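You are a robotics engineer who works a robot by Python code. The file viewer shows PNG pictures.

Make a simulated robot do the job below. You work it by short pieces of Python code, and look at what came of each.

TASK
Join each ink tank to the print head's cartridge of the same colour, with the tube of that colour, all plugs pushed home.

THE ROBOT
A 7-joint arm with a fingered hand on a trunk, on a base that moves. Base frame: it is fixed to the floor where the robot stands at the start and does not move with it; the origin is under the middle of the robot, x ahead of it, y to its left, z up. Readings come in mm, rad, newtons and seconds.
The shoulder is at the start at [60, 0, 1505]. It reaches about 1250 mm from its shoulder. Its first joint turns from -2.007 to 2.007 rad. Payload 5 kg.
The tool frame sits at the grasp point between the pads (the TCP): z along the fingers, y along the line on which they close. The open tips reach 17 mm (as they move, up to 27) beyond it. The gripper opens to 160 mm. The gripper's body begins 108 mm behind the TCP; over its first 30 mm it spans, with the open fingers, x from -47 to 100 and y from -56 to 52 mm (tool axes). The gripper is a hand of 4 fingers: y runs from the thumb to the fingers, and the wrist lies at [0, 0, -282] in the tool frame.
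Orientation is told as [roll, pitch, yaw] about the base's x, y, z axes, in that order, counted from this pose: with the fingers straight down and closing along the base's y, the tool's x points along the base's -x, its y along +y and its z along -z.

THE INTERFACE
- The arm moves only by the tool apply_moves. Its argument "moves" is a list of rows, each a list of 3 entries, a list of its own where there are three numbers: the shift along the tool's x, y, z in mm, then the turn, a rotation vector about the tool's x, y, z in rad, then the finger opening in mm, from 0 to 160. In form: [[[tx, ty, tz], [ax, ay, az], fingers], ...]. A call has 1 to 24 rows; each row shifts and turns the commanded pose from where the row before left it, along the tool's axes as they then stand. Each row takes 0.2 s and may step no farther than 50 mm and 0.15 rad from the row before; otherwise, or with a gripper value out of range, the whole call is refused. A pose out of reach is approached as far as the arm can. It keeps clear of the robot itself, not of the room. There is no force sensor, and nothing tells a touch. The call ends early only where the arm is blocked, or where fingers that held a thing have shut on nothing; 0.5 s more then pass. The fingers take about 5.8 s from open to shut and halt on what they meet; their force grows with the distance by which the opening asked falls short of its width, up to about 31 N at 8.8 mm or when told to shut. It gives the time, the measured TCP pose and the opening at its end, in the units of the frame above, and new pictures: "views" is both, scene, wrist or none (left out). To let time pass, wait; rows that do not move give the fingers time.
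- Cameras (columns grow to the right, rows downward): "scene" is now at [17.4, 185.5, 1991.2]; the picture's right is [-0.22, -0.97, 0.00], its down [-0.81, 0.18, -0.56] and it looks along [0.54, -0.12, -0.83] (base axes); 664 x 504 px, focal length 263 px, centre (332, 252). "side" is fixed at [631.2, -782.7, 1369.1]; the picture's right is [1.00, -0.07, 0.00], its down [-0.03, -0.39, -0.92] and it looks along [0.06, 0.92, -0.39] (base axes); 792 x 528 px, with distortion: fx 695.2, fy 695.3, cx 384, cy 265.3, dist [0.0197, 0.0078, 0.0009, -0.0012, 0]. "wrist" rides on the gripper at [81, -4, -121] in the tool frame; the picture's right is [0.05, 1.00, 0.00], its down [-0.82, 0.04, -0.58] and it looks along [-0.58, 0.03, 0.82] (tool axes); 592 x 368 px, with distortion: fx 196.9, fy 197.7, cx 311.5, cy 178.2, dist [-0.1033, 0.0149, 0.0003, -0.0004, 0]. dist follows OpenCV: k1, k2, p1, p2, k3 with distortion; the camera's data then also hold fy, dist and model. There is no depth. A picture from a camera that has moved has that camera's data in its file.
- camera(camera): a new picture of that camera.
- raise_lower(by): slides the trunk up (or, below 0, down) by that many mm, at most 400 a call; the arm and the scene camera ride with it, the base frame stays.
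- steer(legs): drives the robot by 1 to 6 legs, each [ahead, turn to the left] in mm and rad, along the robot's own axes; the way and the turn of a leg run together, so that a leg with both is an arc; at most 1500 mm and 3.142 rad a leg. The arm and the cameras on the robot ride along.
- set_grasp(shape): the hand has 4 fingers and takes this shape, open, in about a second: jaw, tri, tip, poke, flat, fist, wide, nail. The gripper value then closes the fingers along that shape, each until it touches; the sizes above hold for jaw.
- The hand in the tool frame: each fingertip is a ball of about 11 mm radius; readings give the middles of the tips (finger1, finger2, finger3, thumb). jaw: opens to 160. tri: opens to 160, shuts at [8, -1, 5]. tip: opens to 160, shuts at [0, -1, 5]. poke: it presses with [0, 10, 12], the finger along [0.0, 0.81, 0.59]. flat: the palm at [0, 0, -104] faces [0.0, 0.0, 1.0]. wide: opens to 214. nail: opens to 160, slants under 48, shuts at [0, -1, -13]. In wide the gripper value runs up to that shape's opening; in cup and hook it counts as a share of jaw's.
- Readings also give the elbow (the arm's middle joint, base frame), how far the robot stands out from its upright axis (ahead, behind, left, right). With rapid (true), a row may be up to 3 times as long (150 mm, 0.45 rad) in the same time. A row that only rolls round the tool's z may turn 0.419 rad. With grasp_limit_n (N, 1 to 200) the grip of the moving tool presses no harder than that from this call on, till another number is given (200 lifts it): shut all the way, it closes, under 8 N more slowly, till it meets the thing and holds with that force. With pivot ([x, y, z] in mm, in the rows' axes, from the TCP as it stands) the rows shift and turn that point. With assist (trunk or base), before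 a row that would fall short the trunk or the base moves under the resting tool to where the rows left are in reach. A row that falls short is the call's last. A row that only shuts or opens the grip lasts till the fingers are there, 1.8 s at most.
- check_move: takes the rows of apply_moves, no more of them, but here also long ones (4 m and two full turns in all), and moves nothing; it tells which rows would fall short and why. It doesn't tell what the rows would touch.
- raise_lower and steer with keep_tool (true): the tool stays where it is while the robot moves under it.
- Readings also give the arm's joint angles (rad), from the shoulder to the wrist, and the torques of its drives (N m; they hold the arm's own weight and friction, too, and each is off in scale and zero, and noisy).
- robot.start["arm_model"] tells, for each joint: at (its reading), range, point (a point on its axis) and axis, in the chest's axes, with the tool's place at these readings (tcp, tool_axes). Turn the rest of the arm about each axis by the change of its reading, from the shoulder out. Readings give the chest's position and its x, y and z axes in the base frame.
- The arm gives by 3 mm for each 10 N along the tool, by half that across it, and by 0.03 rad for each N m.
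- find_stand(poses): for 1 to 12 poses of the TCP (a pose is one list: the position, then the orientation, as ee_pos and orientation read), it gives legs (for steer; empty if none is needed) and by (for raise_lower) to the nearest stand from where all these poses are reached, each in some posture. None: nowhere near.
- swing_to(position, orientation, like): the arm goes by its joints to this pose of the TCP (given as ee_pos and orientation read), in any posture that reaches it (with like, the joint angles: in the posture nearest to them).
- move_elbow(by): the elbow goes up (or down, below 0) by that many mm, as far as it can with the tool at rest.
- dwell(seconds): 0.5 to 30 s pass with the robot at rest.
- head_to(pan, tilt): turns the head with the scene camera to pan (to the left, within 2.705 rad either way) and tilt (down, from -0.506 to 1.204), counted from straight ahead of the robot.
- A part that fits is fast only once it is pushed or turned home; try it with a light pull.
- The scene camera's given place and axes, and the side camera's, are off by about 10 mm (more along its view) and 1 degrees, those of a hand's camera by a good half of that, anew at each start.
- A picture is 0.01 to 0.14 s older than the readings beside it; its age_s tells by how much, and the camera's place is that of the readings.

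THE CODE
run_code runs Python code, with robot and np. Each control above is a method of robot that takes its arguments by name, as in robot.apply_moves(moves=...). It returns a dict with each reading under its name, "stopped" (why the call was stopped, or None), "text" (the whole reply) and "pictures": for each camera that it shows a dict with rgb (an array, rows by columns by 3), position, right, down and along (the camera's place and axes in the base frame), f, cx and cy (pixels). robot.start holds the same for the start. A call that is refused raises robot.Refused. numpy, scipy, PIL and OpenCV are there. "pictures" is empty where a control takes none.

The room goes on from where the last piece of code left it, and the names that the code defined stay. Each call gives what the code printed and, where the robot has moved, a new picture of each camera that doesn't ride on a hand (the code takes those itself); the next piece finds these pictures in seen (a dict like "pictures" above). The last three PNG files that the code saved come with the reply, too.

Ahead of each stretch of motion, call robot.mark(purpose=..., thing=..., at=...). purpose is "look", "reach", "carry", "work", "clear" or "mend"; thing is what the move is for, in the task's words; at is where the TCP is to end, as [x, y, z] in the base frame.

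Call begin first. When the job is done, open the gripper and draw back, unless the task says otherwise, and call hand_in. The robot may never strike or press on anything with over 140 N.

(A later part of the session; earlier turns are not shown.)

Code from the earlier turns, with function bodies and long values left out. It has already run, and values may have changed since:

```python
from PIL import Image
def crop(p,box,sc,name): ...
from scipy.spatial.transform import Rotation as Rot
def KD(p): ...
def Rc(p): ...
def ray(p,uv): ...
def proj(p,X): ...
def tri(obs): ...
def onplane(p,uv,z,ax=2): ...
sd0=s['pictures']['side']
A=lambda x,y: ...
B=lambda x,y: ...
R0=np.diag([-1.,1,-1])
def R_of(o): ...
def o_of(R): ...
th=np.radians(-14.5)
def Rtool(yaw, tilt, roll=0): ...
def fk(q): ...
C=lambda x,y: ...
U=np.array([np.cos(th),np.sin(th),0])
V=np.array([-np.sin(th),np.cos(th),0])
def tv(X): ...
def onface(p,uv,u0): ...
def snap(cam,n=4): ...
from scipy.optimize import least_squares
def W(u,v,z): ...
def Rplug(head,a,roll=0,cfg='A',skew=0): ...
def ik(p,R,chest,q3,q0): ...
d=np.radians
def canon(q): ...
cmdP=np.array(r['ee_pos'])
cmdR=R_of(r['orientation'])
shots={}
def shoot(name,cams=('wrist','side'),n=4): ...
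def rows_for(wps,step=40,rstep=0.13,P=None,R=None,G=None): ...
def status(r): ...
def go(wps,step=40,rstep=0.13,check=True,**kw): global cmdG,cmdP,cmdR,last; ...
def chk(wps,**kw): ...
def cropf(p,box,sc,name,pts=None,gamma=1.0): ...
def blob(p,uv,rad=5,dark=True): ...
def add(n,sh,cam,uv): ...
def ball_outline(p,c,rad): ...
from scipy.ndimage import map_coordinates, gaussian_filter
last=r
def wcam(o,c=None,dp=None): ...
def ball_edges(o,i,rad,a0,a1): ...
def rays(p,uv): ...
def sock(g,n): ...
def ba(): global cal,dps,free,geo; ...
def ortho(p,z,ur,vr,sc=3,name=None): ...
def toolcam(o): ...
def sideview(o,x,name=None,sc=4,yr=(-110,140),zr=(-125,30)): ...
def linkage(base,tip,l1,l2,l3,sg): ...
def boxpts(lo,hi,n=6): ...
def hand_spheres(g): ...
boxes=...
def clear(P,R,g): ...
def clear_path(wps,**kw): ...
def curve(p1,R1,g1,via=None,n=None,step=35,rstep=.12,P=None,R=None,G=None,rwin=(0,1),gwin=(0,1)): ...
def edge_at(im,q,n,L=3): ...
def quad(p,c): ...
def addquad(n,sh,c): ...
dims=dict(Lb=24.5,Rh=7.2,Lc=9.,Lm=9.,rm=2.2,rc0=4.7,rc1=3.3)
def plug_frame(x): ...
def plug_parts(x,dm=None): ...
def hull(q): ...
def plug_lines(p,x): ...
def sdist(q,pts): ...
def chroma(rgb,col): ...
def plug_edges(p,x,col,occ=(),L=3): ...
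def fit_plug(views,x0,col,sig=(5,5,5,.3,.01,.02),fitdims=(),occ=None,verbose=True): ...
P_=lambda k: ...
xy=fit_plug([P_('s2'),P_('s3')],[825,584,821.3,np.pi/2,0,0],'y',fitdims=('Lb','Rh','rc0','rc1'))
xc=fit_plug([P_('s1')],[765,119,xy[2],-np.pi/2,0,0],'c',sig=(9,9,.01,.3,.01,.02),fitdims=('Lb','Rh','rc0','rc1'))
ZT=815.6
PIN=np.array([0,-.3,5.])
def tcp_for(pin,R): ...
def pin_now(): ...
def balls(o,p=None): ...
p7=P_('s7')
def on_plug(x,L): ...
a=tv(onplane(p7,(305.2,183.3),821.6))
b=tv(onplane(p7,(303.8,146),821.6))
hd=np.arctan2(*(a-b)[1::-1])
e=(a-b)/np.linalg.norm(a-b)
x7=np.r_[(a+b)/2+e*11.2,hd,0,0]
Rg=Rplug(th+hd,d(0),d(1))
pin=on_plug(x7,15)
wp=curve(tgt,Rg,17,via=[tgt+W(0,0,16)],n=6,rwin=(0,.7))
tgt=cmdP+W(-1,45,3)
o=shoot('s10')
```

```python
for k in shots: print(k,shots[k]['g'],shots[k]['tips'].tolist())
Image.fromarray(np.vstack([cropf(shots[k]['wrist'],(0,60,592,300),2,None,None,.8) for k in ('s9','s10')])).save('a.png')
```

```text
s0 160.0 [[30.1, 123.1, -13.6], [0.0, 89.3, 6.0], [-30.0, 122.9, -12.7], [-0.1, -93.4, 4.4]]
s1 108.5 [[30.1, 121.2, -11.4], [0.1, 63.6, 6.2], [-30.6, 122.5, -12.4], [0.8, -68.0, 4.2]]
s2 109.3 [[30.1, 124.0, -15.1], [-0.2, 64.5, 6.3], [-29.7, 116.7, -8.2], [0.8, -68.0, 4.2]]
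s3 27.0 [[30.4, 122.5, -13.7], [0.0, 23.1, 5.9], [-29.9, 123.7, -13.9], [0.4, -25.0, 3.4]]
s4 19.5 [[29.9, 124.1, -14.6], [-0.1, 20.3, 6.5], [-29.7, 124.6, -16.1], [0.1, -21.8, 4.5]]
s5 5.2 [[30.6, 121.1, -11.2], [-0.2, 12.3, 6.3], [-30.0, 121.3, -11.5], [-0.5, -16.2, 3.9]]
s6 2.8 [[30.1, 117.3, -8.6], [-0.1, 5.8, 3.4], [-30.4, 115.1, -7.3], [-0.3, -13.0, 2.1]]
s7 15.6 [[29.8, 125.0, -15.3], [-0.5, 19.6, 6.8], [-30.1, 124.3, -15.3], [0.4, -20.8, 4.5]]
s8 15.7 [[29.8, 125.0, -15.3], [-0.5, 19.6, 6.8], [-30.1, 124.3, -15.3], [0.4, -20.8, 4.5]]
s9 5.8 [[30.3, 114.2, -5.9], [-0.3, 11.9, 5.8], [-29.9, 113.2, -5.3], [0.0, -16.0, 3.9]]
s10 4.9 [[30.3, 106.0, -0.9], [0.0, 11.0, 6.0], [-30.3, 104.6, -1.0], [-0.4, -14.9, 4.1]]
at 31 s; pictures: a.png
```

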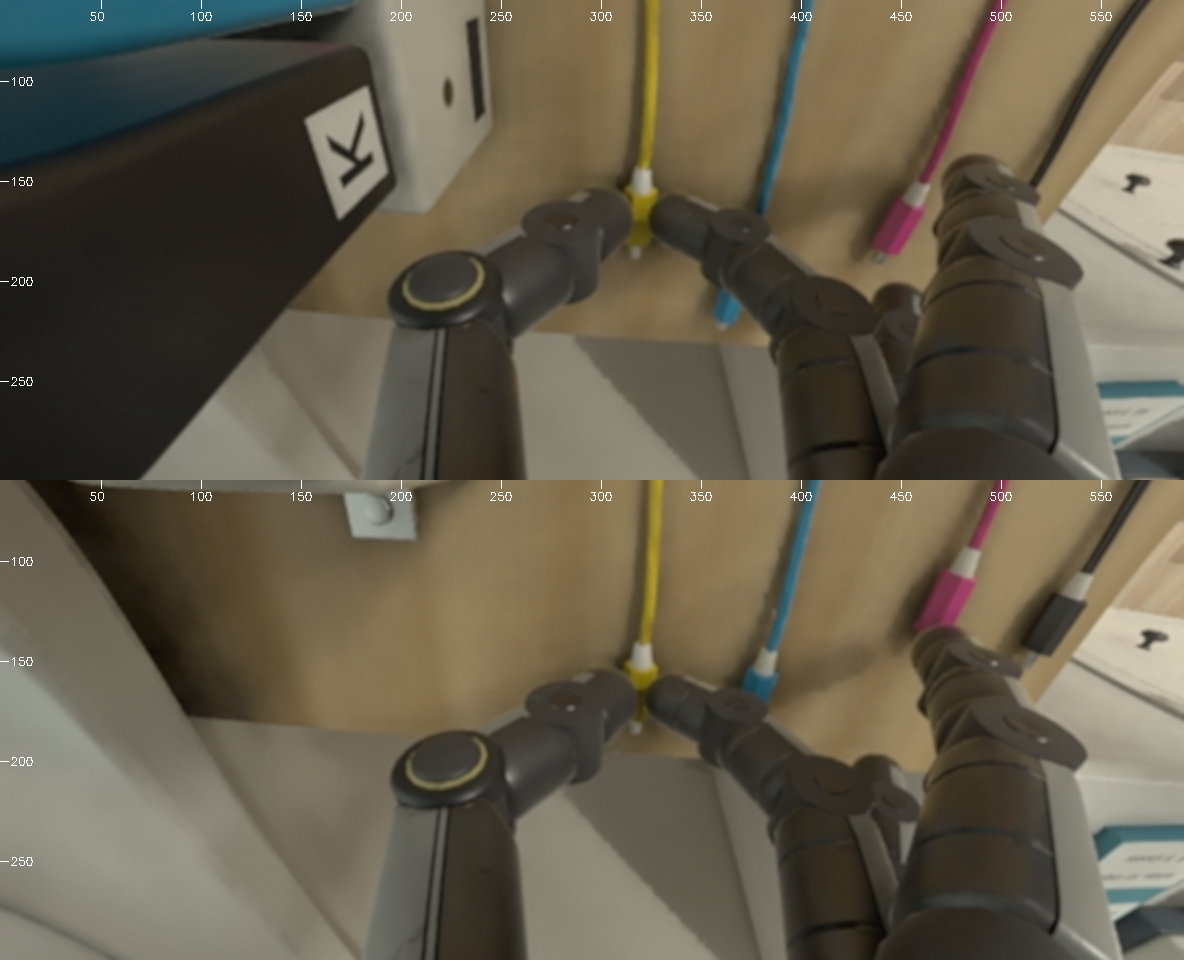

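```python
pin0=pin_now();print(tv(pin0))
Ra=Rplug(th+np.pi/2,d(6),d(1))
uY=814.0
pa=tcp_for(W(uY-.5,596.5,ZT+14.2),Ra)
wp=[(cmdP,None,13),(cmdP,None,13)]+[(p,R,13) for p,R,g in curve(pa,Ra,13,n=3)]
wp[-1]=(pa,Ra,1)
Rb=Rplug(th+np.pi/2,d(18),d(2));pb=tcp_for(W(uY-1,640,ZT+14.3),Rb)
wp+=[(pa,Ra,1)]+curve(pb,Rb,1,n=6,P=pa,R=Ra,G=1)
clear_path(wp)
go(wp,grasp_limit_n=200);print(last['fingertips'])
o=shoot('s11');cropf(o['wrist'],(250,120,390,220),8,'b.png',None,.7)
cropf(o['side'],(420,240,570,330),8,'c.png',None,.7);
```

```text
[813.398 613.543 831.516]
{'tankholder': (32.5, 'knuckle', '6/15'), 'tanks': (17.2, 'bulge', '6/15'), 'table': (2.0, 'thumb2', '12/15')}
t 34.6 stop None uvz [813.2 637.7 834.9] err [ 0.4 -0.7  0.2] roterr(deg uvz) [-0.17 -0.15  0.22] g 0.0 
  q [-0.112, 1.035, 0.546, 1.272, -0.284, 0.759, -2.321] tips [0.6, 7.2, 5.0] [-0.1, -9.1, 3.0] tau [-2.47, -43.53, 5.55, -11.04, 0.65, -0.15, 0.04]
[[30.1, 117.8, -8.6], [0.6, 7.2, 5.0], [-29.9, 116.8, -8.6], [-0.1, -9.1, 3.0]]
at 35 s; pictures: scene, side, b.png, c.png
```

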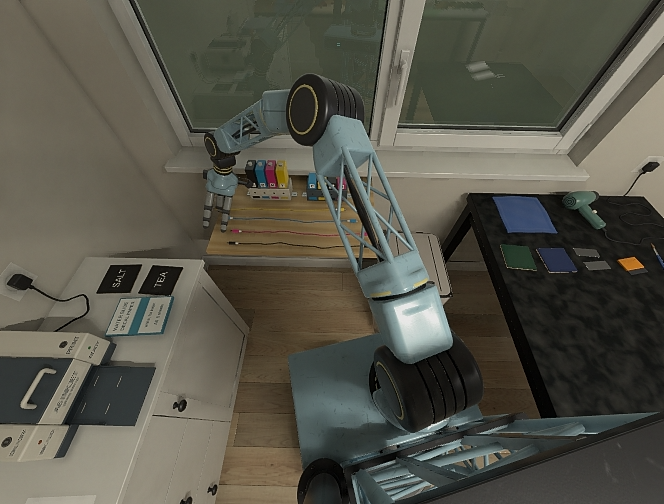

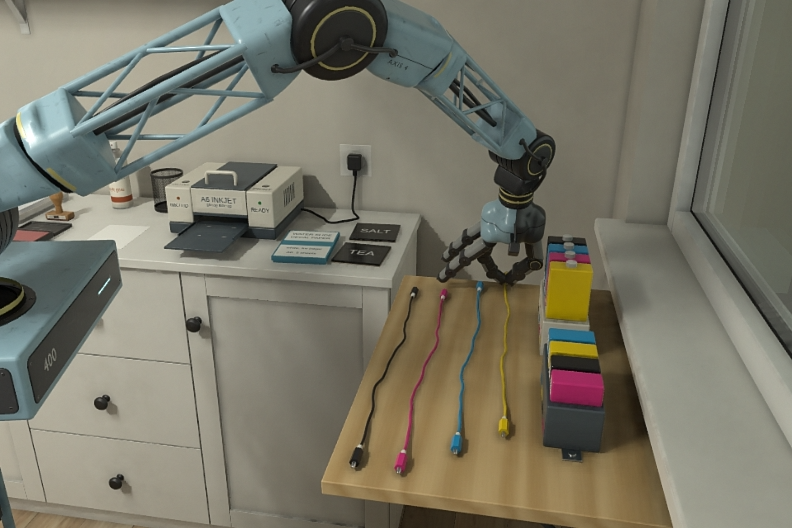

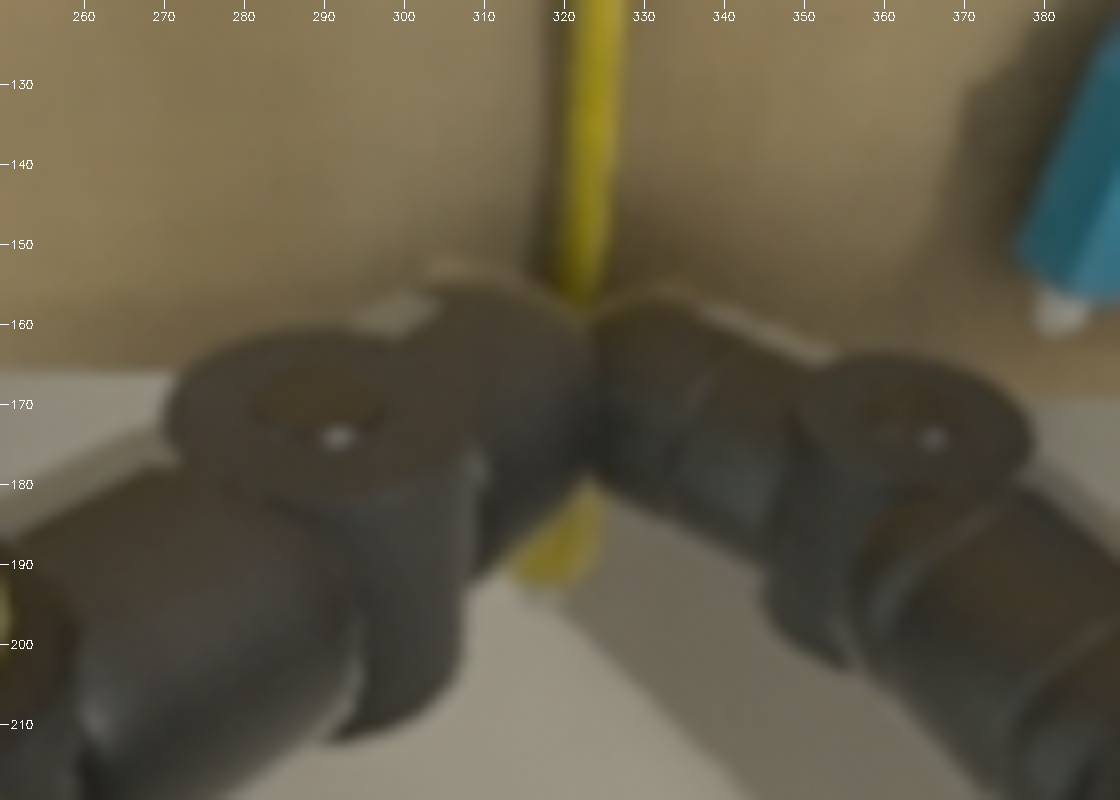

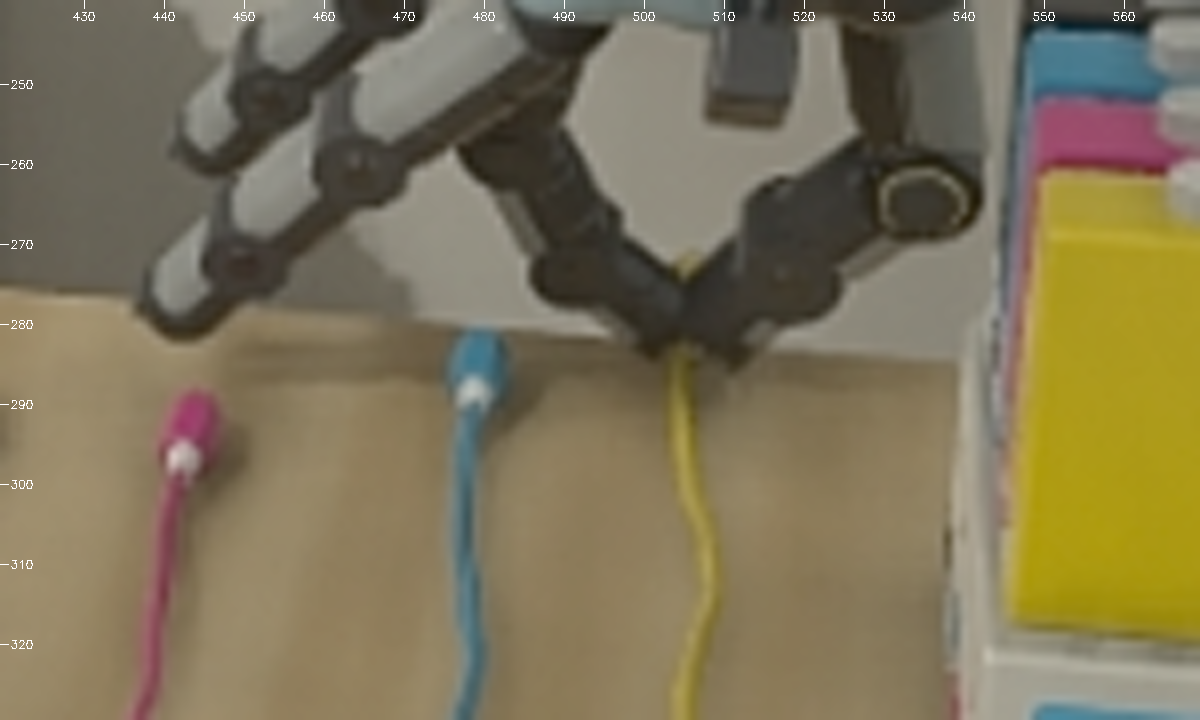

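```python
VE=655.4
Rc_=Rplug(th+np.pi/2,d(30),d(5));pc=tcp_for(W(uY-1.5,VE+9,ZT+12),Rc_)
wp=curve(pc,Rc_,1,via=[tcp_for(W(uY-1,VE+1,ZT+15.5),Rc_)],n=4)
go(wp)
o=shoot('s12');a=cropf(o['wrist'],(250,120,390,220),7,None,None,.7);a2=cropf(o['side'],(430,240,570,310),7,None,None,.7)
Rd=Rplug(th+np.pi/2,d(34),d(7),'A',d(2));pd=tcp_for(W(uY-1.5,VE+14,ZT+12),Rd)
go([(cmdP,None,24)]+[(p,R,24) for p,R,g in curve(pd,Rd,24,n=3)])
o=shoot('s13');b=cropf(o['wrist'],(250,120,390,220),7,None,None,.7);b2=cropf(o['side'],(430,240,570,310),7,None,None,.7)
Image.fromarray(np.vstack([a,b])).save('b.png');Image.fromarray(np.vstack([a2,b2])).save('c.png');print(last['fingertips'])
```

```text
t 36.1 stop None uvz [811.6 662.2 831.8] err [-1.   0.3 -0.1] roterr(deg uvz) [-0.04 -0.38 -0.07] g 0.0 
  q [0.009, 1.101, 0.693, 1.309, -0.208, 0.627, -2.431] tips [0.3, 8.9, 6.5] [0.0, -9.0, 4.2] tau [-1.14, -46.34, 8.24, -11.73, 0.8, -0.27, 0.07]
t 38.4 stop None uvz [813.5 668.6 829.8] err [ 0.7  2.  -1.9] roterr(deg uvz) [-0.1  -0.16  0.11] g 25.8 
  q [0.059, 1.154, 0.768, 1.29, -0.185, 0.642, -2.51] tips [0.5, 23.8, 6.6] [-0.2, -25.3, 3.7] tau [-0.74, -46.97, 8.97, -10.82, 0.83, -0.09, 0.16]
[[30.1, 124.2, -13.9], [0.5, 23.8, 6.6], [-30.2, 125.6, -14.9], [-0.2, -25.3, 3.7]]
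at 38 s; pictures: scene, side, b.png, c.png
```

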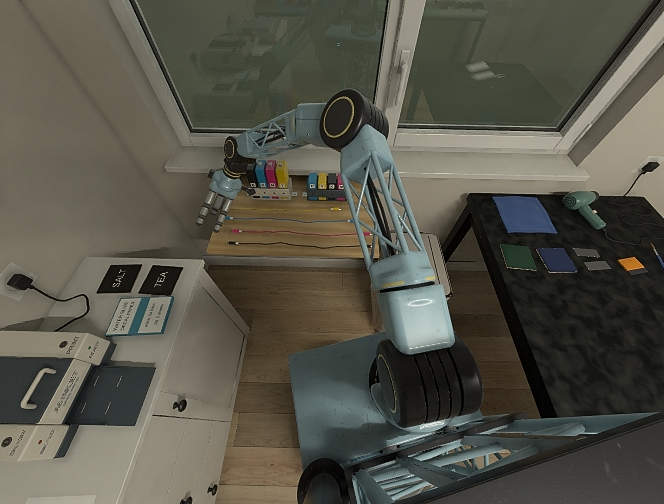

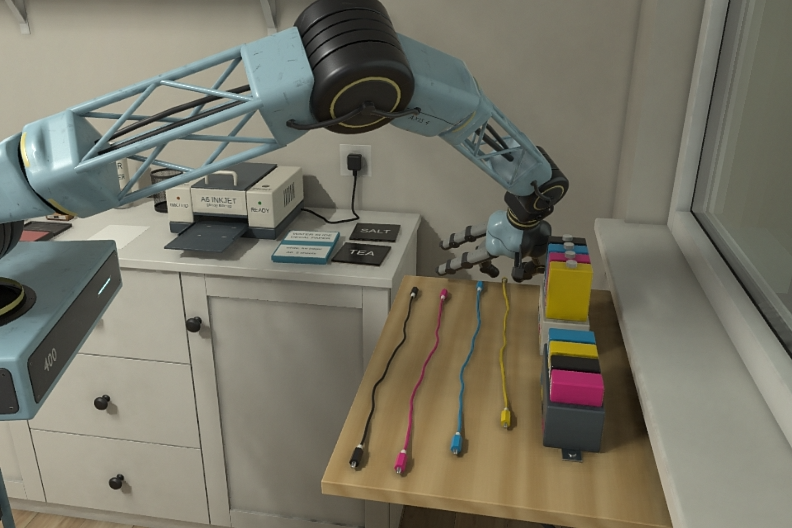

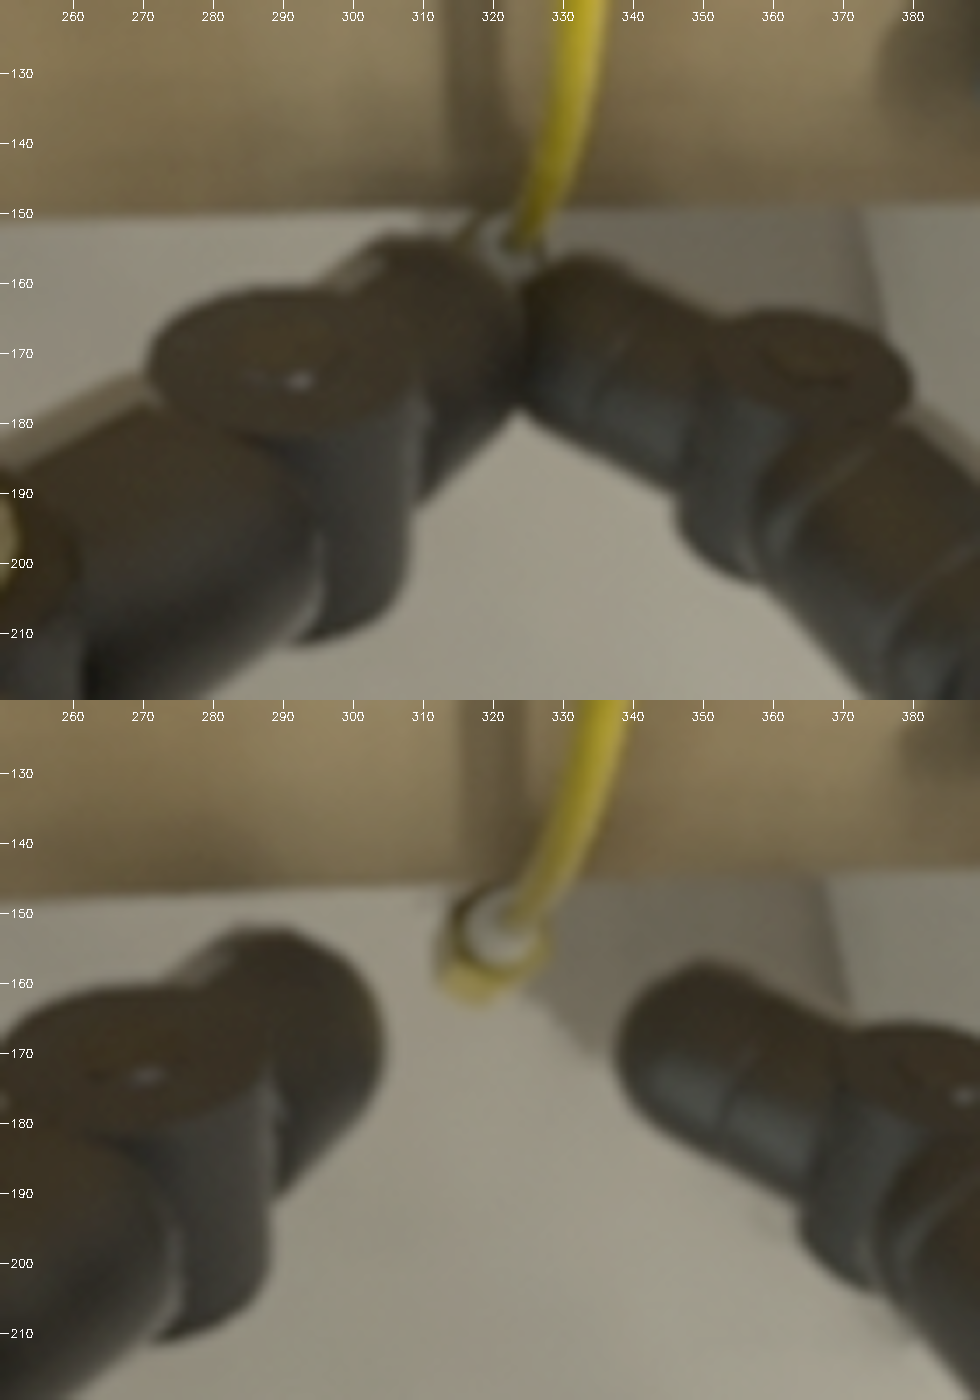

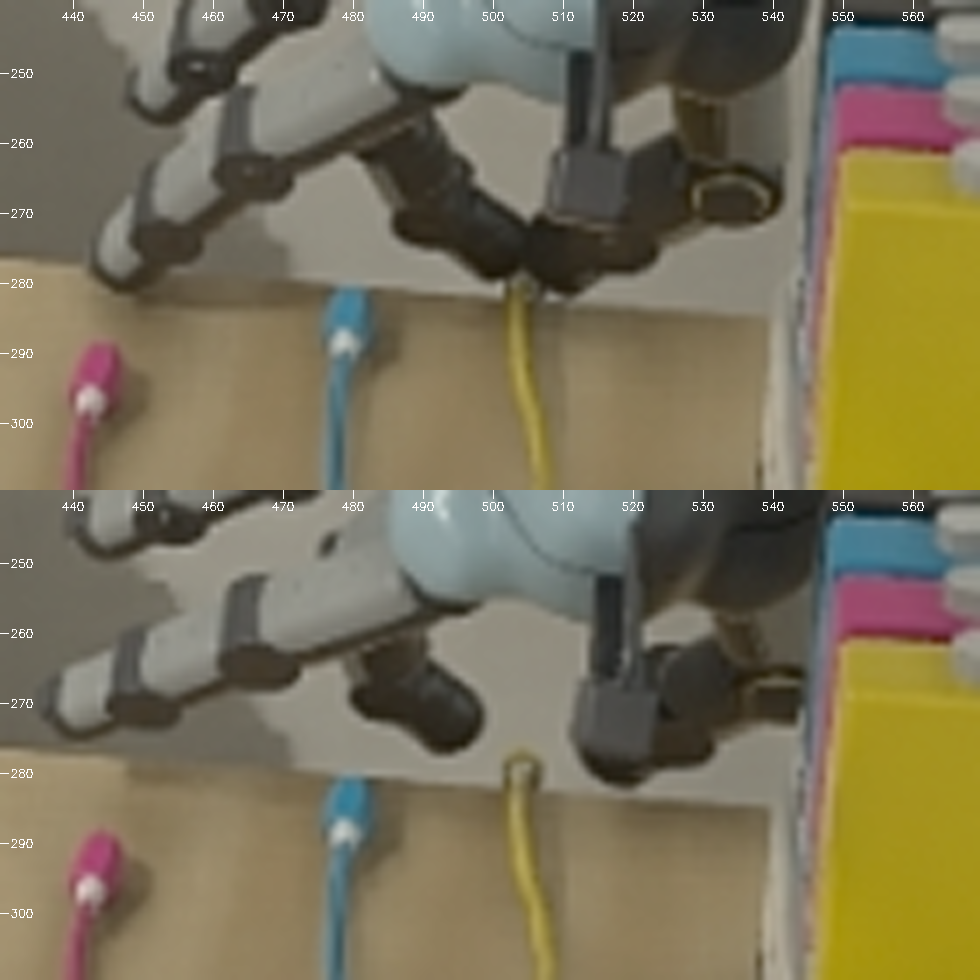

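```python
def poly_sd(q,pts):
    # convex polygon given in order
    a=q;b=np.roll(q,-1,0);t=b-a;l=np.linalg.norm(t,axis=1)+1e-9;n=np.c_[t[:,1],-t[:,0]]/l[:,None]
    if np.sum(a[:,0]*b[:,1]-a[:,1]*b[:,0])<0: n=-n
    return pts@n.T-(n*a).sum(1)
def render(p,x,box,blur,dm=None,SS=3):
    x0,y0,x1,y1=box;xs=(np.arange((x1-x0)*SS)+.5)/SS-.5+x0;ys=(np.arange((y1-y0)*SS)+.5)/SS-.5+y0
    G=np.stack(np.meshgrid(xs,ys),-1).reshape(-1,2);pp=plug_parts(x,dm);c,R=plug_frame(x);b=pp['body'];qb=proj(p,b)
    cov=lambda q:np.clip(.5-poly_sd(q,G).max(1)*SS,0,1)
    hc=lambda k:cov(hull(proj(p,pp[k]))[:-1])
    body=hc('body');faces=[]
    for i in range(6):
        j=(i+1)%6;m=(b[i]+b[j])/2
        faces.append(cov(qb[[i,j,j+6,i+6]]) if (m-c)@(p['position']-m)>0 else np.zeros(len(G)))
    behind=R[:,0]@(p['position']-b[6])<0;front=R[:,0]@(p['position']-c)>0
    faces.append(cov(qb[6:]) if behind else cov(qb[:6]) if front else np.zeros(len(G)))
    F=np.array(faces);F=F/np.maximum(F.sum(0),1e-6)*body
    col,barb=hc('collar'),hc('barb')
    if front: F=F*(1-barb);col=col*(1-body)*(1-barb)
    elif behind: F=F*(1-col);barb=barb*(1-body)*(1-col)
    else: col=col*(1-body);barb=barb*(1-body)
    M=np.r_[F,[col,barb]].reshape(9,len(ys),len(xs)).transpose(1,2,0)
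    M=M.reshape(y1-y0,SS,x1-x0,SS,9).mean((1,3))
    return gaussian_filter(M,(blur,blur,0),mode='nearest')
class View:
    def __init__(s_,p,x,occ=(),blur=None,band=3.5,tube=True):
        s_.p=p;s_.blur=blur or (.85 if p['f']<220 else .55)
        pp={k:proj(p,v) for k,v in plug_parts(x).items()};q=np.vstack(list(pp.values()));H,Wd=p['rgb'].shape[:2]
        s_.box=b=(max(0,int(q[:,0].min()-7)),max(0,int(q[:,1].min()-7)),min(Wd,int(q[:,0].max()+8)),min(H,int(q[:,1].max()+8)))
        G=np.stack(np.meshgrid(np.arange(b[0],b[2]),np.arange(b[1],b[3])),-1).reshape(-1,2).astype(float)
        m=np.min([sdist(v,G) for v in pp.values()],0)<band
        for oc in occ: m&=sdist(np.array(oc,float),G)>1.2
        if tube:
            c,R=plug_frame(x);a=np.arange(8)*np.pi/4;s0=dims['Lb']+dims['Lc']
            T_=np.vstack([c+np.c_[np.full(8,-s0-l),r_*np.cos(a),r_*np.sin(a)]@R.T for l,r_ in ((0,2.3),(10,3.))]);m&=sdist(proj(p,T_),G)>.8
        s_.m=m;s_.G=G[m];s_.I=p['rgb'][b[1]:b[3],b[0]:b[2]].reshape(-1,3)[m].astype(float)
        cs=np.stack(np.meshgrid(np.arange(b[0],b[2]+6,7),np.arange(b[1],b[3]+6,7)),-1).reshape(-1,2)
        Bm=np.exp(-((s_.G[:,None]-cs)**2).sum(2)/(2*4.5**2));Bm=Bm[:,Bm.max(0)>.3];s_.B=Bm/Bm.sum(1)[:,None]
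    def res(s_,x,dm=None,p=None,img=False):
        M=render(p or s_.p,x,s_.box,s_.blur,dm).reshape(-1,9)[s_.m];bg=np.clip(1-M.sum(1),0,1)[:,None];bd=M[:,:7].sum(1)[:,None]
        A_=np.c_[M,bd,bg,bg*s_.B,bd*s_.B];lam=np.r_[np.full(7,.05),1e-3,.02,1e-4,1e-4,np.full(s_.B.shape[1],.02),np.full(s_.B.shape[1],.3)]
        c=np.linalg.solve(A_.T@A_+np.diag(lam),A_.T@(s_.I-100));e=A_@c+100-s_.I
        if img:
            b=s_.box;o_=np.zeros(((b[3]-b[1])*(b[2]-b[0]),3));o_[s_.m]=A_@c+100;return np.clip(o_,0,255).astype(np.uint8).reshape(b[3]-b[1],-1,3)
        return np.r_[e.ravel(),(np.sqrt(lam)[:,None]*c).ravel()]
def fit2(ps,x0,sig=(5,5,5,.3,.01,.02),occ=None,fitdims=(),extra=None,name=None,iters=2,verbose=True):
    x0=np.array(x0,float);y=np.r_[x0,[dims[k] for k in fitdims]];sc=np.r_[1,1,1,.05,.05,.15,np.ones(len(fitdims))]
    for it in range(iters):
        vs=[View(p,y[:6],occ[i] if occ else (),band=5 if it==0 else 3.5) for i,p in enumerate(ps)]
        y0=y.copy()
        def f(z):
            yy=y0+(z-10)*sc;dm=dict(dims);dm.update(zip(fitdims,yy[6:]))
            return np.concatenate([v.res(yy[:6],dm)/20 for v in vs]+[(yy[:6]-x0)/np.array(sig)]+([np.atleast_1d(extra(yy[:6]))] if extra else []))
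        r=least_squares(f,np.full(len(y),10.),diff_step=.006,max_nfev=18,xtol=3e-4);y=y0+(r.x-10)*sc
    sd=np.sqrt(np.diag(np.linalg.inv(r.jac.T@r.jac)))*sc
    if verbose: print('uvz',y[:3].round(2),'hpr',np.degrees(y[3:6]).round(1),y[6:].round(2),'sd',sd[:3].round(2),np.degrees(sd[3:6]).round(1),'rms',round(20*np.sqrt(np.mean(r.fun**2)),2))
    if name:
        ims=[]
        for v in vs:
            k=max(4,int(400/max(v.box[2]-v.box[0],v.box[3]-v.box[1])));a=cropf(v.p,v.box,k,None,plug_lines(v.p,y[:6]),.7);a0=cropf(v.p,v.box,k,None,None,.7)
            sy=v.res(y[:6],img=True);b=cropf(sy,(0,0,sy.shape[1],sy.shape[0]),k,None,None,.7);im=np.hstack([a0,a,b]);ims.append(np.pad(im,((0,0),(0,max(0,1220-im.shape[1])),(0,0)))[:,:1220])
        Image.fromarray(np.vstack(ims)).save(name)
    return y[:6]
import time;t0=time.time()
xy=fit2([P_('s2'),P_('s3')],xy,fitdims=('Lb','Rh','Lm','rm','Lc','rc0','rc1'),name='a.png');print(time.time()-t0)
xcL=fit2([P_('s2'),P_('s7')],[764,628,821.6,np.pi/2,0,0],occ=[(),[[(335,180),(360,192),(380,170),(350,160)]]],fitdims=('Lb','Rh','Lm','rm','Lc','rc0','rc1'))
xmL=fit2([P_('s3'),P_('s7'),P_('s9')],[702,577,821.6,np.pi/2,0,0],sig=(5,5,.3,.3,.01,.02))
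xkL=fit2([P_('s10')],[646,577,821.6,np.pi/2,0,0],sig=(5,5,.01,.3,.01,.02),occ=[[(465,135),(500,145),(510,153),(480,170)]],name='b.png')
xcR=fit2([P_('s1')],xc,sig=(5,5,.01,.3,.01,.02),fitdims=('Lb','Rh','Lm','rm','Lc','rc0','rc1'))
xyR=fit2([P_('s1')],[822,73,821.6,-np.pi/2,0,0],sig=(5,5,.01,.3,.01,.02));print(time.time()-t0)
sd_=shots['s0']['side']
cropf(sd_,(400,270,560,495),5,'c.png',sum([plug_lines(sd_,x) for x in (xy,xcL,xmL,xkL,xcR,xyR)],[]));
```

```text
uvz [823.45 583.92 822.83] hpr [89.6  0.1  0.2] [23.68  6.35 10.03  1.12  8.52  3.63  3.04] sd [0.1  0.2  0.17] [0.2 0.4 0.9] rms 3.34
3.421764373779297
uvz [765.7  625.5  821.95] hpr [90.2  0.3  1.7] [23.67  6.1   8.89  0.9   7.78  3.76  3.04] sd [0.13 0.26 0.18] [0.3 0.4 0.8] rms 3.23
uvz [702.68 578.35 821.16] hpr [84.6  0.4  2.5] [] sd [0.23 0.16 0.22] [0.5 0.5 0.8] rms 5.15
Traceback (most recent call last):
  File "code31", line 69, in <module>
    xkL=fit2([P_('s10')],[646,577,821.6,np.pi/2,0,0],sig=(5,5,.01,.3,.01,.02),occ=[[(465,135),(500,145),(510,153),(480,170)]],name='b.png')
  File "code31", line 50, in fit2
    vs=[View(p,y[:6],occ[i] if occ else (),band=5 if it==0 else 3.5) for i,p in enumerate(ps)]
        ~~~~^^^^^^^^^^^^^^^^^^^^^^^^^^^^^^^^^^^^^^^^^^^^^^^^^^^^^^^^
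  File "code31", line 33, in __init__
    for oc in occ: m&=sdist(np.array(oc,float),G)>1.2
                      ~~~~~^^^^^^^^^^^^^^^^^^^^^^
  File "code20", line 37, in sdist
    e=ConvexHull(q).equations;return (pts@e[:,:2].T+e[:,2]).max(1)
      ~~~~~~~~~~^^^
IndexError: tuple index out of range
at 38 s; pictures: a.png
```

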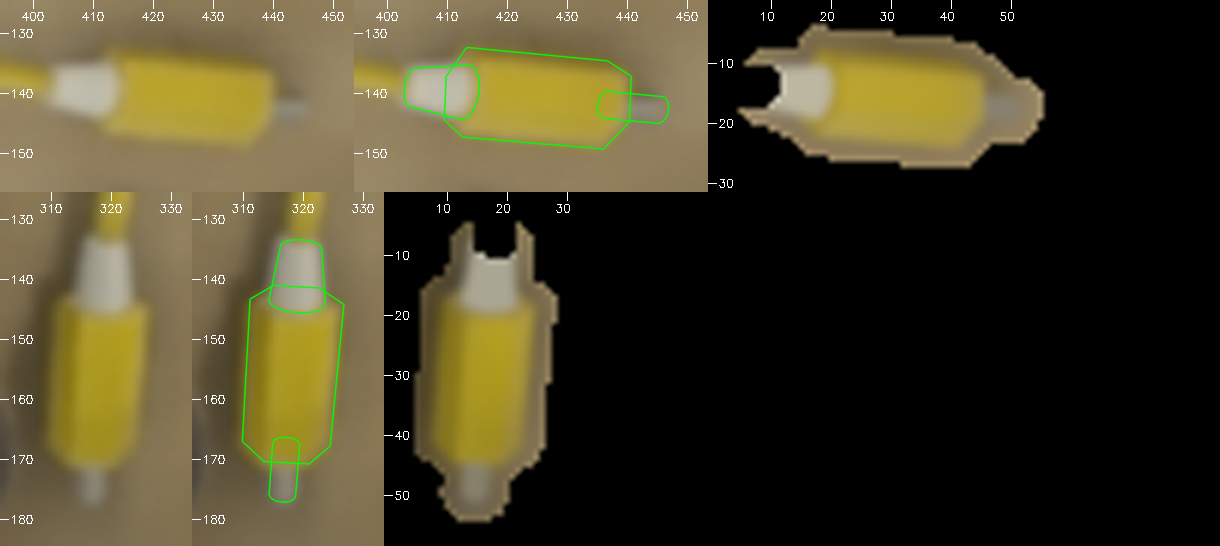

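```python
dims.update(Lb=23.7,Rh=6.35,Lm=9.6,rm=1.9,Lc=8.2,rc0=3.8,rc1=3.0);ZP=822.2;ZT=816.7
flat=(5,5,.01,.3,.01,.02)
xy=fit2([P_('s2'),P_('s3')],np.r_[xy[:2],ZP,xy[3],0,0],flat)
xmL=fit2([P_('s3'),P_('s7'),P_('s9')],[702,577,ZP,np.pi/2-.05,0,0],flat)
xkL=fit2([P_('s10')],[646,577,ZP,np.pi/2,0,0],flat,occ=[[[(465,135),(500,145),(510,153),(480,170)]]],name='b.png')
xcR=fit2([P_('s1')],np.r_[xc[:2],ZP,xc[3],0,0],flat,fitdims=('Lb','Rh','Lm','Lc','rc0','rc1'))
xyR=fit2([P_('s1')],[822,73,ZP,-np.pi/2,0,0],flat)
sd_=shots['s0']['side']
cropf(sd_,(400,270,560,495),5,'c.png',sum([plug_lines(sd_,x) for x in (xy,xcL,xmL,xkL,xcR,xyR)],[]));
```

```text
uvz [823.53 584.   822.2 ] hpr [89.5 -0.9  0.3] [] sd [0.11 0.09 0.01] [0.3 0.2 0.9] rms 3.62
uvz [703.37 578.06 822.2 ] hpr [85.4  0.1  2. ] [] sd [0.15 0.12 0.01] [0.5 0.5 0.9] rms 5.01
uvz [648.38 578.6  822.2 ] hpr [87.3 -0.1  1.7] [] sd [0.16 0.09 0.01] [0.7 0.5 1. ] rms 5.52
uvz [762.79 116.38 822.2 ] hpr [-90.   -0.2   0.4] [24.02  6.37  8.96  7.37  3.74  3.06] sd [0.06 0.14 0.01] [0.3 0.5 0.8] rms 5.03
uvz [821.75  73.01 822.2 ] hpr [-90.9   0.7   1.6] [] sd [0.15 0.22 0.01] [0.3 0.3 1. ] rms 4.23
at 38 s; pictures: b.png, c.png
```

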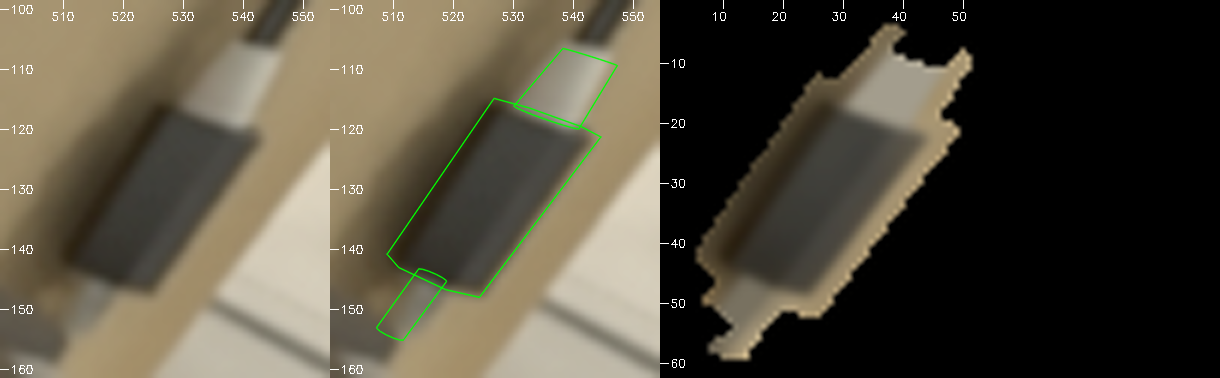

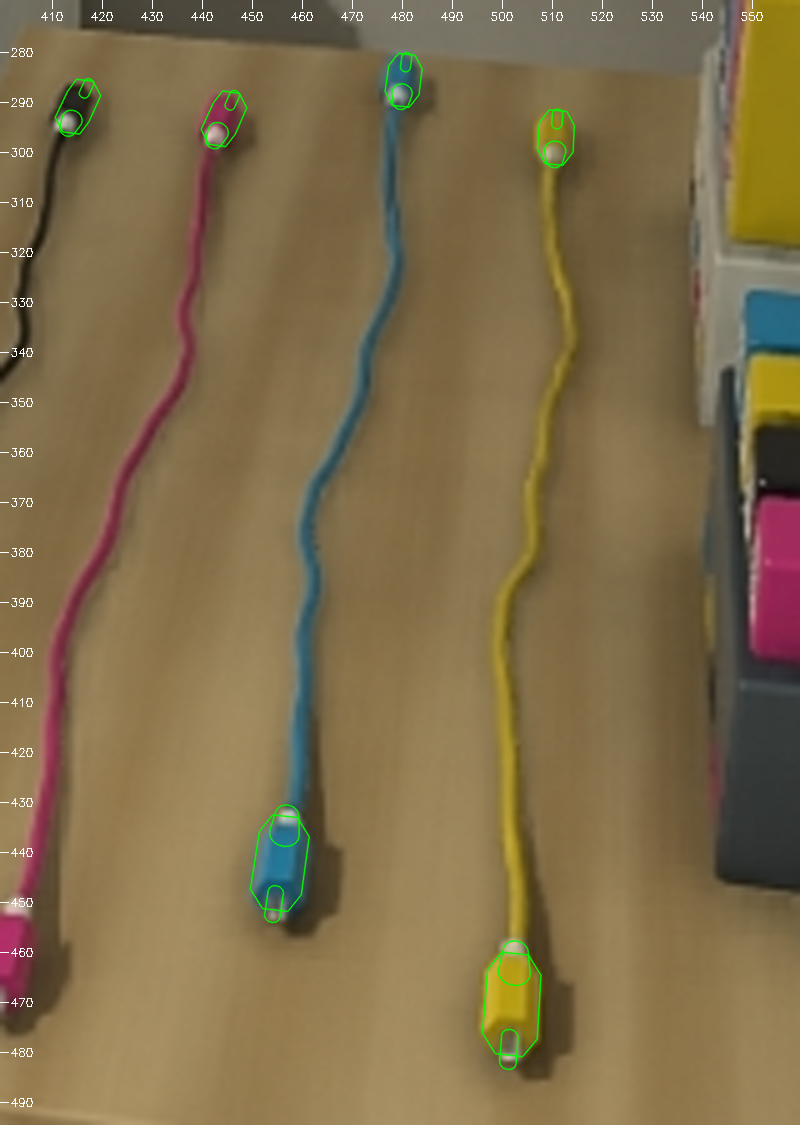

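```python
def shift2d(p,x,occ=()):
    v=View(p,x,occ)
    def f(z): q=dict(p);q['cx']=p['cx']+z[0]-10;q['cy']=p['cy']+z[1]-10;return v.res(x,p=q)
    return least_squares(f,[10,10.],diff_step=.005,max_nfev=20).x-10
sobs=[]
for x in (xy,xcL,xmL,xkL,xcR,xyR):
    sh=shift2d(sd_,x);X=on_plug(x,12);sobs.append((X,proj(sd_,X)+sh,.3));print(sh)
o=shots['s0']
sobs.append((o['P']+o['R']@o['tips'][0],np.array([304.,158.7]),.8));sobs.append((o['P']+o['R']@o['tips'][2],np.array([373.3,158.2]),.8))
scal=np.zeros(6)
def scam(o,c=None):
    c=scal if c is None else c;p=dict(o['side'] if 'side' in o else o);R=Rot.from_rotvec(c[3:]).as_matrix()@Rc(sd0)
    p.update(position=sd0['position']+c[:3],right=R[:,0],down=R[:,1],along=R[:,2]);return p
def side_cal():
    global scal
    r_=least_squares(lambda c:np.concatenate([(proj(scam(sd0,c),X)-uv)/s_ for X,uv,s_ in sobs]+[c[:3]/10,c[3:]/.017]),scal,x_scale='jac');scal=r_.x;print(scal,r_.fun.round(1))
side_cal()
s13=scam(shots['s13']);p13=wcam(shots['s13'])
xyR2=fit2([s13],[*tv(onplane(s13,(505.5,421),ZP)),-np.pi/2,0,0],flat)
print('edge',[tv(onplane(p13,uv,ZT)) for uv in [(270,147.3),(300,146),(350,144.8)]],[tv(onplane(p7,uv,ZT)) for uv in [(280,216.3),(330,218.8)]])
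def arc(x): # collar end should lie about one tube length from the other plug
    return (on_plug(x,31.9)@V-(xyR2[1]+511-31.9-1.5))/1.5
x13=fit2([p13,s13],[815,683,810,np.pi/2-.05,d(-22),0],(5,8,8,.3,.3,.3),extra=arc,name='a.png',iters=3)
print('rear',tv(on_plug(x13,23.7)),'collar end',tv(on_plug(x13,31.9)),arc(x13))
```

```text
[-0.811  0.632]
[-1.067  0.325]
[-0.718  0.687]
[-1.315  0.687]
[0.471 1.285]
[-0.058  0.431]
[-3.544  0.285  1.829 -0.    -0.    -0.004] [-0.7 -0.4  0.1  0.8 -0.7 -0.2  1.3 -0.  -1.  -1.4  1.1  1.1 -0.7 -0.1  0.4  0.4 -0.4  0.   0.2 -0.  -0.  -0.3]
uvz [823.08 181.68 822.2 ] hpr [-90.3  -0.4  -1.3] [] sd [0.11 0.33 0.01] [0.5 0.5 1. ] rms 8.04
edge [array([849.168, 648.987, 816.7  ]), array([829.013, 648.99 , 816.7  ]), array([794.036, 649.865, 816.7  ])] [array([843.359, 653.814, 816.7  ]), array([783.49 , 653.904, 816.7  ])]
uvz [811.96 689.72 805.75] hpr [ 89.8 -18.4 -27.2] [] sd [0.24 1.07 0.53] [0.6 0.8 3.2] rms 6.91
rear [811.888 667.232 813.23 ] collar end [811.863 659.451 815.816] 0.11152320661623587
at 38 s; pictures: a.png
```

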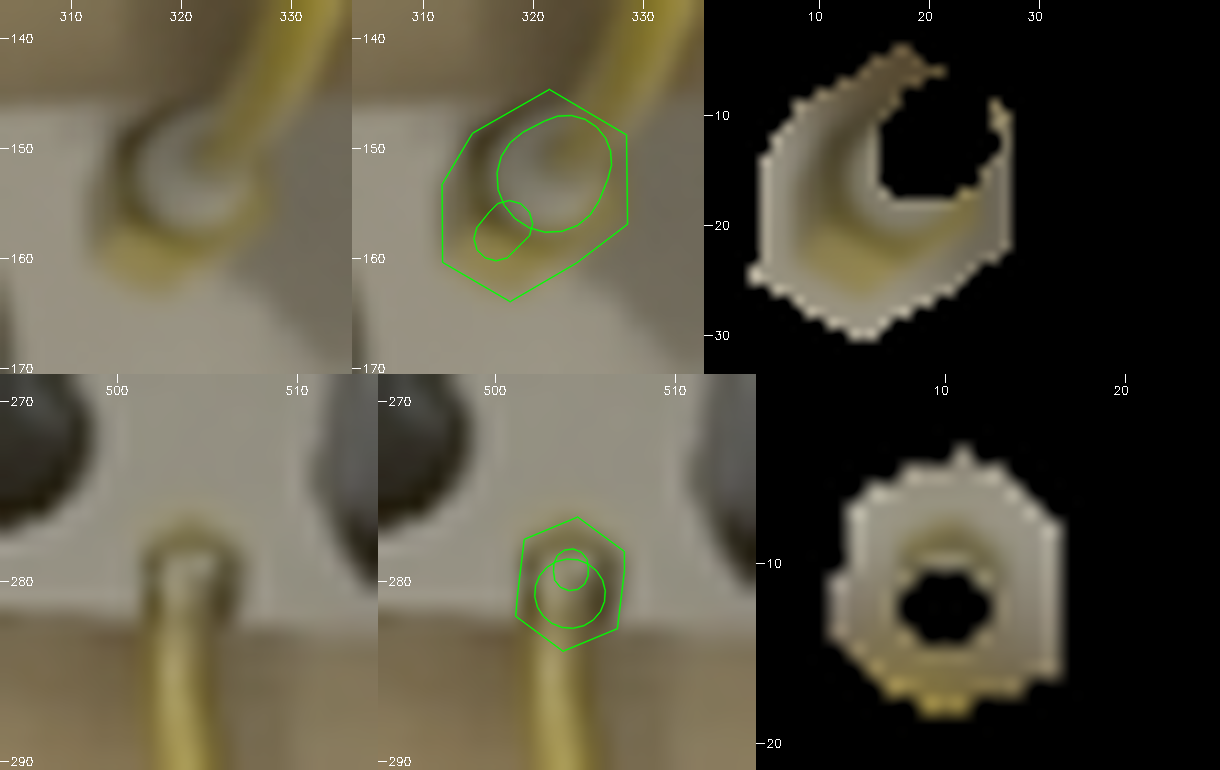

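```python
def Rhand(x,a,roll,skew=0,cfg='A'):
    sg=1 if cfg=='A' else -1
    R=(Rot.from_euler('z',th+x[3])*Rot.from_euler('y',-x[4])*Rot.from_euler('x',sg*roll)*Rot.from_euler('z',sg*skew)*Rot.from_euler('y',-a)).as_matrix()@R0
    return R if cfg=='A' else R@np.diag([-1.,-1,1])
ZT=816.3;VE=653.
boxes['table']=([603,45,790],[1010,VE,ZT])
def clear(P,R,g):
    S,N=hand_spheres(g);X=S[:,:3]@R.T+P;X=np.c_[X@U,X@V,X[:,2]];out={}
    for n,(lo,hi) in boxes.items():
        q=np.maximum(np.array(lo)-X,X-np.array(hi));dd=np.linalg.norm(np.maximum(q,0),axis=1)+np.minimum(q.max(1),0)-S[:,3]
        i=dd.argmin();out[n]=(round(float(dd[i]),1),str(N[i]))
    return out
def linkage(base,tip,l1,l2,l3,sg):
    sl=np.radians(48 if sg>0 else 32)*np.clip((70-abs(tip[0]))/50,0,1)
    dj=tip-l3*np.array([-sg*np.sin(sl),np.cos(sl)]);v=dj-base;D=np.linalg.norm(v);al=np.arccos(np.clip((l1*l1+D*D-l2*l2)/(2*l1*D),-1,1))
    a=np.arctan2(v[0],v[1])+sg*al;return [base,base+l1*np.array([np.sin(a),np.cos(a)]),dj,tip]
Rg=Rhand(x13,d(47),d(10),d(3))
tgt=tcp_for(on_plug(x13,16.5),Rg)+Rg[:,1]*.6
wp=curve(tgt,Rg,24,via=[tgt+W(0,0,8)],n=4);clear_path(wp);print(tv(tgt))
robot.mark(purpose='reach',thing='yellow tube, left plug',at=[float(x) for x in tgt])
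go(wp)
o=shoot('s14');p=wcam(o);sp=scam(o)
x14=fit2([p],x13,(5,2,8,.3,.3,.3),occ=[balls(o)],name='a.png')
def in_tool(x,o,L=16.5):
    c,R=plug_frame(x);e=o['R'].T@R[:,0];ct=o['R'].T@(c-o['P']);Lp=(ct-PIN)@e;off=ct-e*Lp-PIN;up=np.cross(e,[0,1,0]);up*=-np.sign(up[2])
    print('L %.1f  axis offset: y %.1f up %.1f  tilt %.1f skew %.1f'%(Lp,off[1],off@up,np.degrees(np.arctan2(e[2],abs(e[0]))),np.degrees(-np.arcsin(e[1]))))
in_tool(x14,o)
cropf(p,(250,120,390,220),8,'b.png',[proj(p,o['P']+o['R']@PIN)],.7);
```

```text
{'tankholder': (20.6, 'cam', '1/4'), 'tanks': (19.7, 'palm', '1/4'), 'table': (-0.4, 'thumb1', '4/4')}
[811.798 671.653 815.429]
t 39.7 stop None uvz [812.  673.6 816.5] err [0.2 1.9 1.1] roterr(deg uvz) [-0.   -0.31  0.07] g 26.0 
  q [-0.014, 1.169, 0.705, 1.201, -0.185, 0.744, -2.421] tips [0.5, 23.8, 6.6] [-0.2, -25.3, 3.7] tau [-0.63, -44.16, 5.58, -9.81, 0.41, 0.6, 0.28]
uvz [811.47 688.14 807.45] hpr [ 90.3 -18.3 -29.1] [] sd [0.32 1.41 0.61] [0.7 0.7 3.2] rms 3.79
L 13.0  axis offset: y -0.1 up -0.6  tilt 47.0 skew 2.5
at 40 s; pictures: scene, side, a.png, b.png
```

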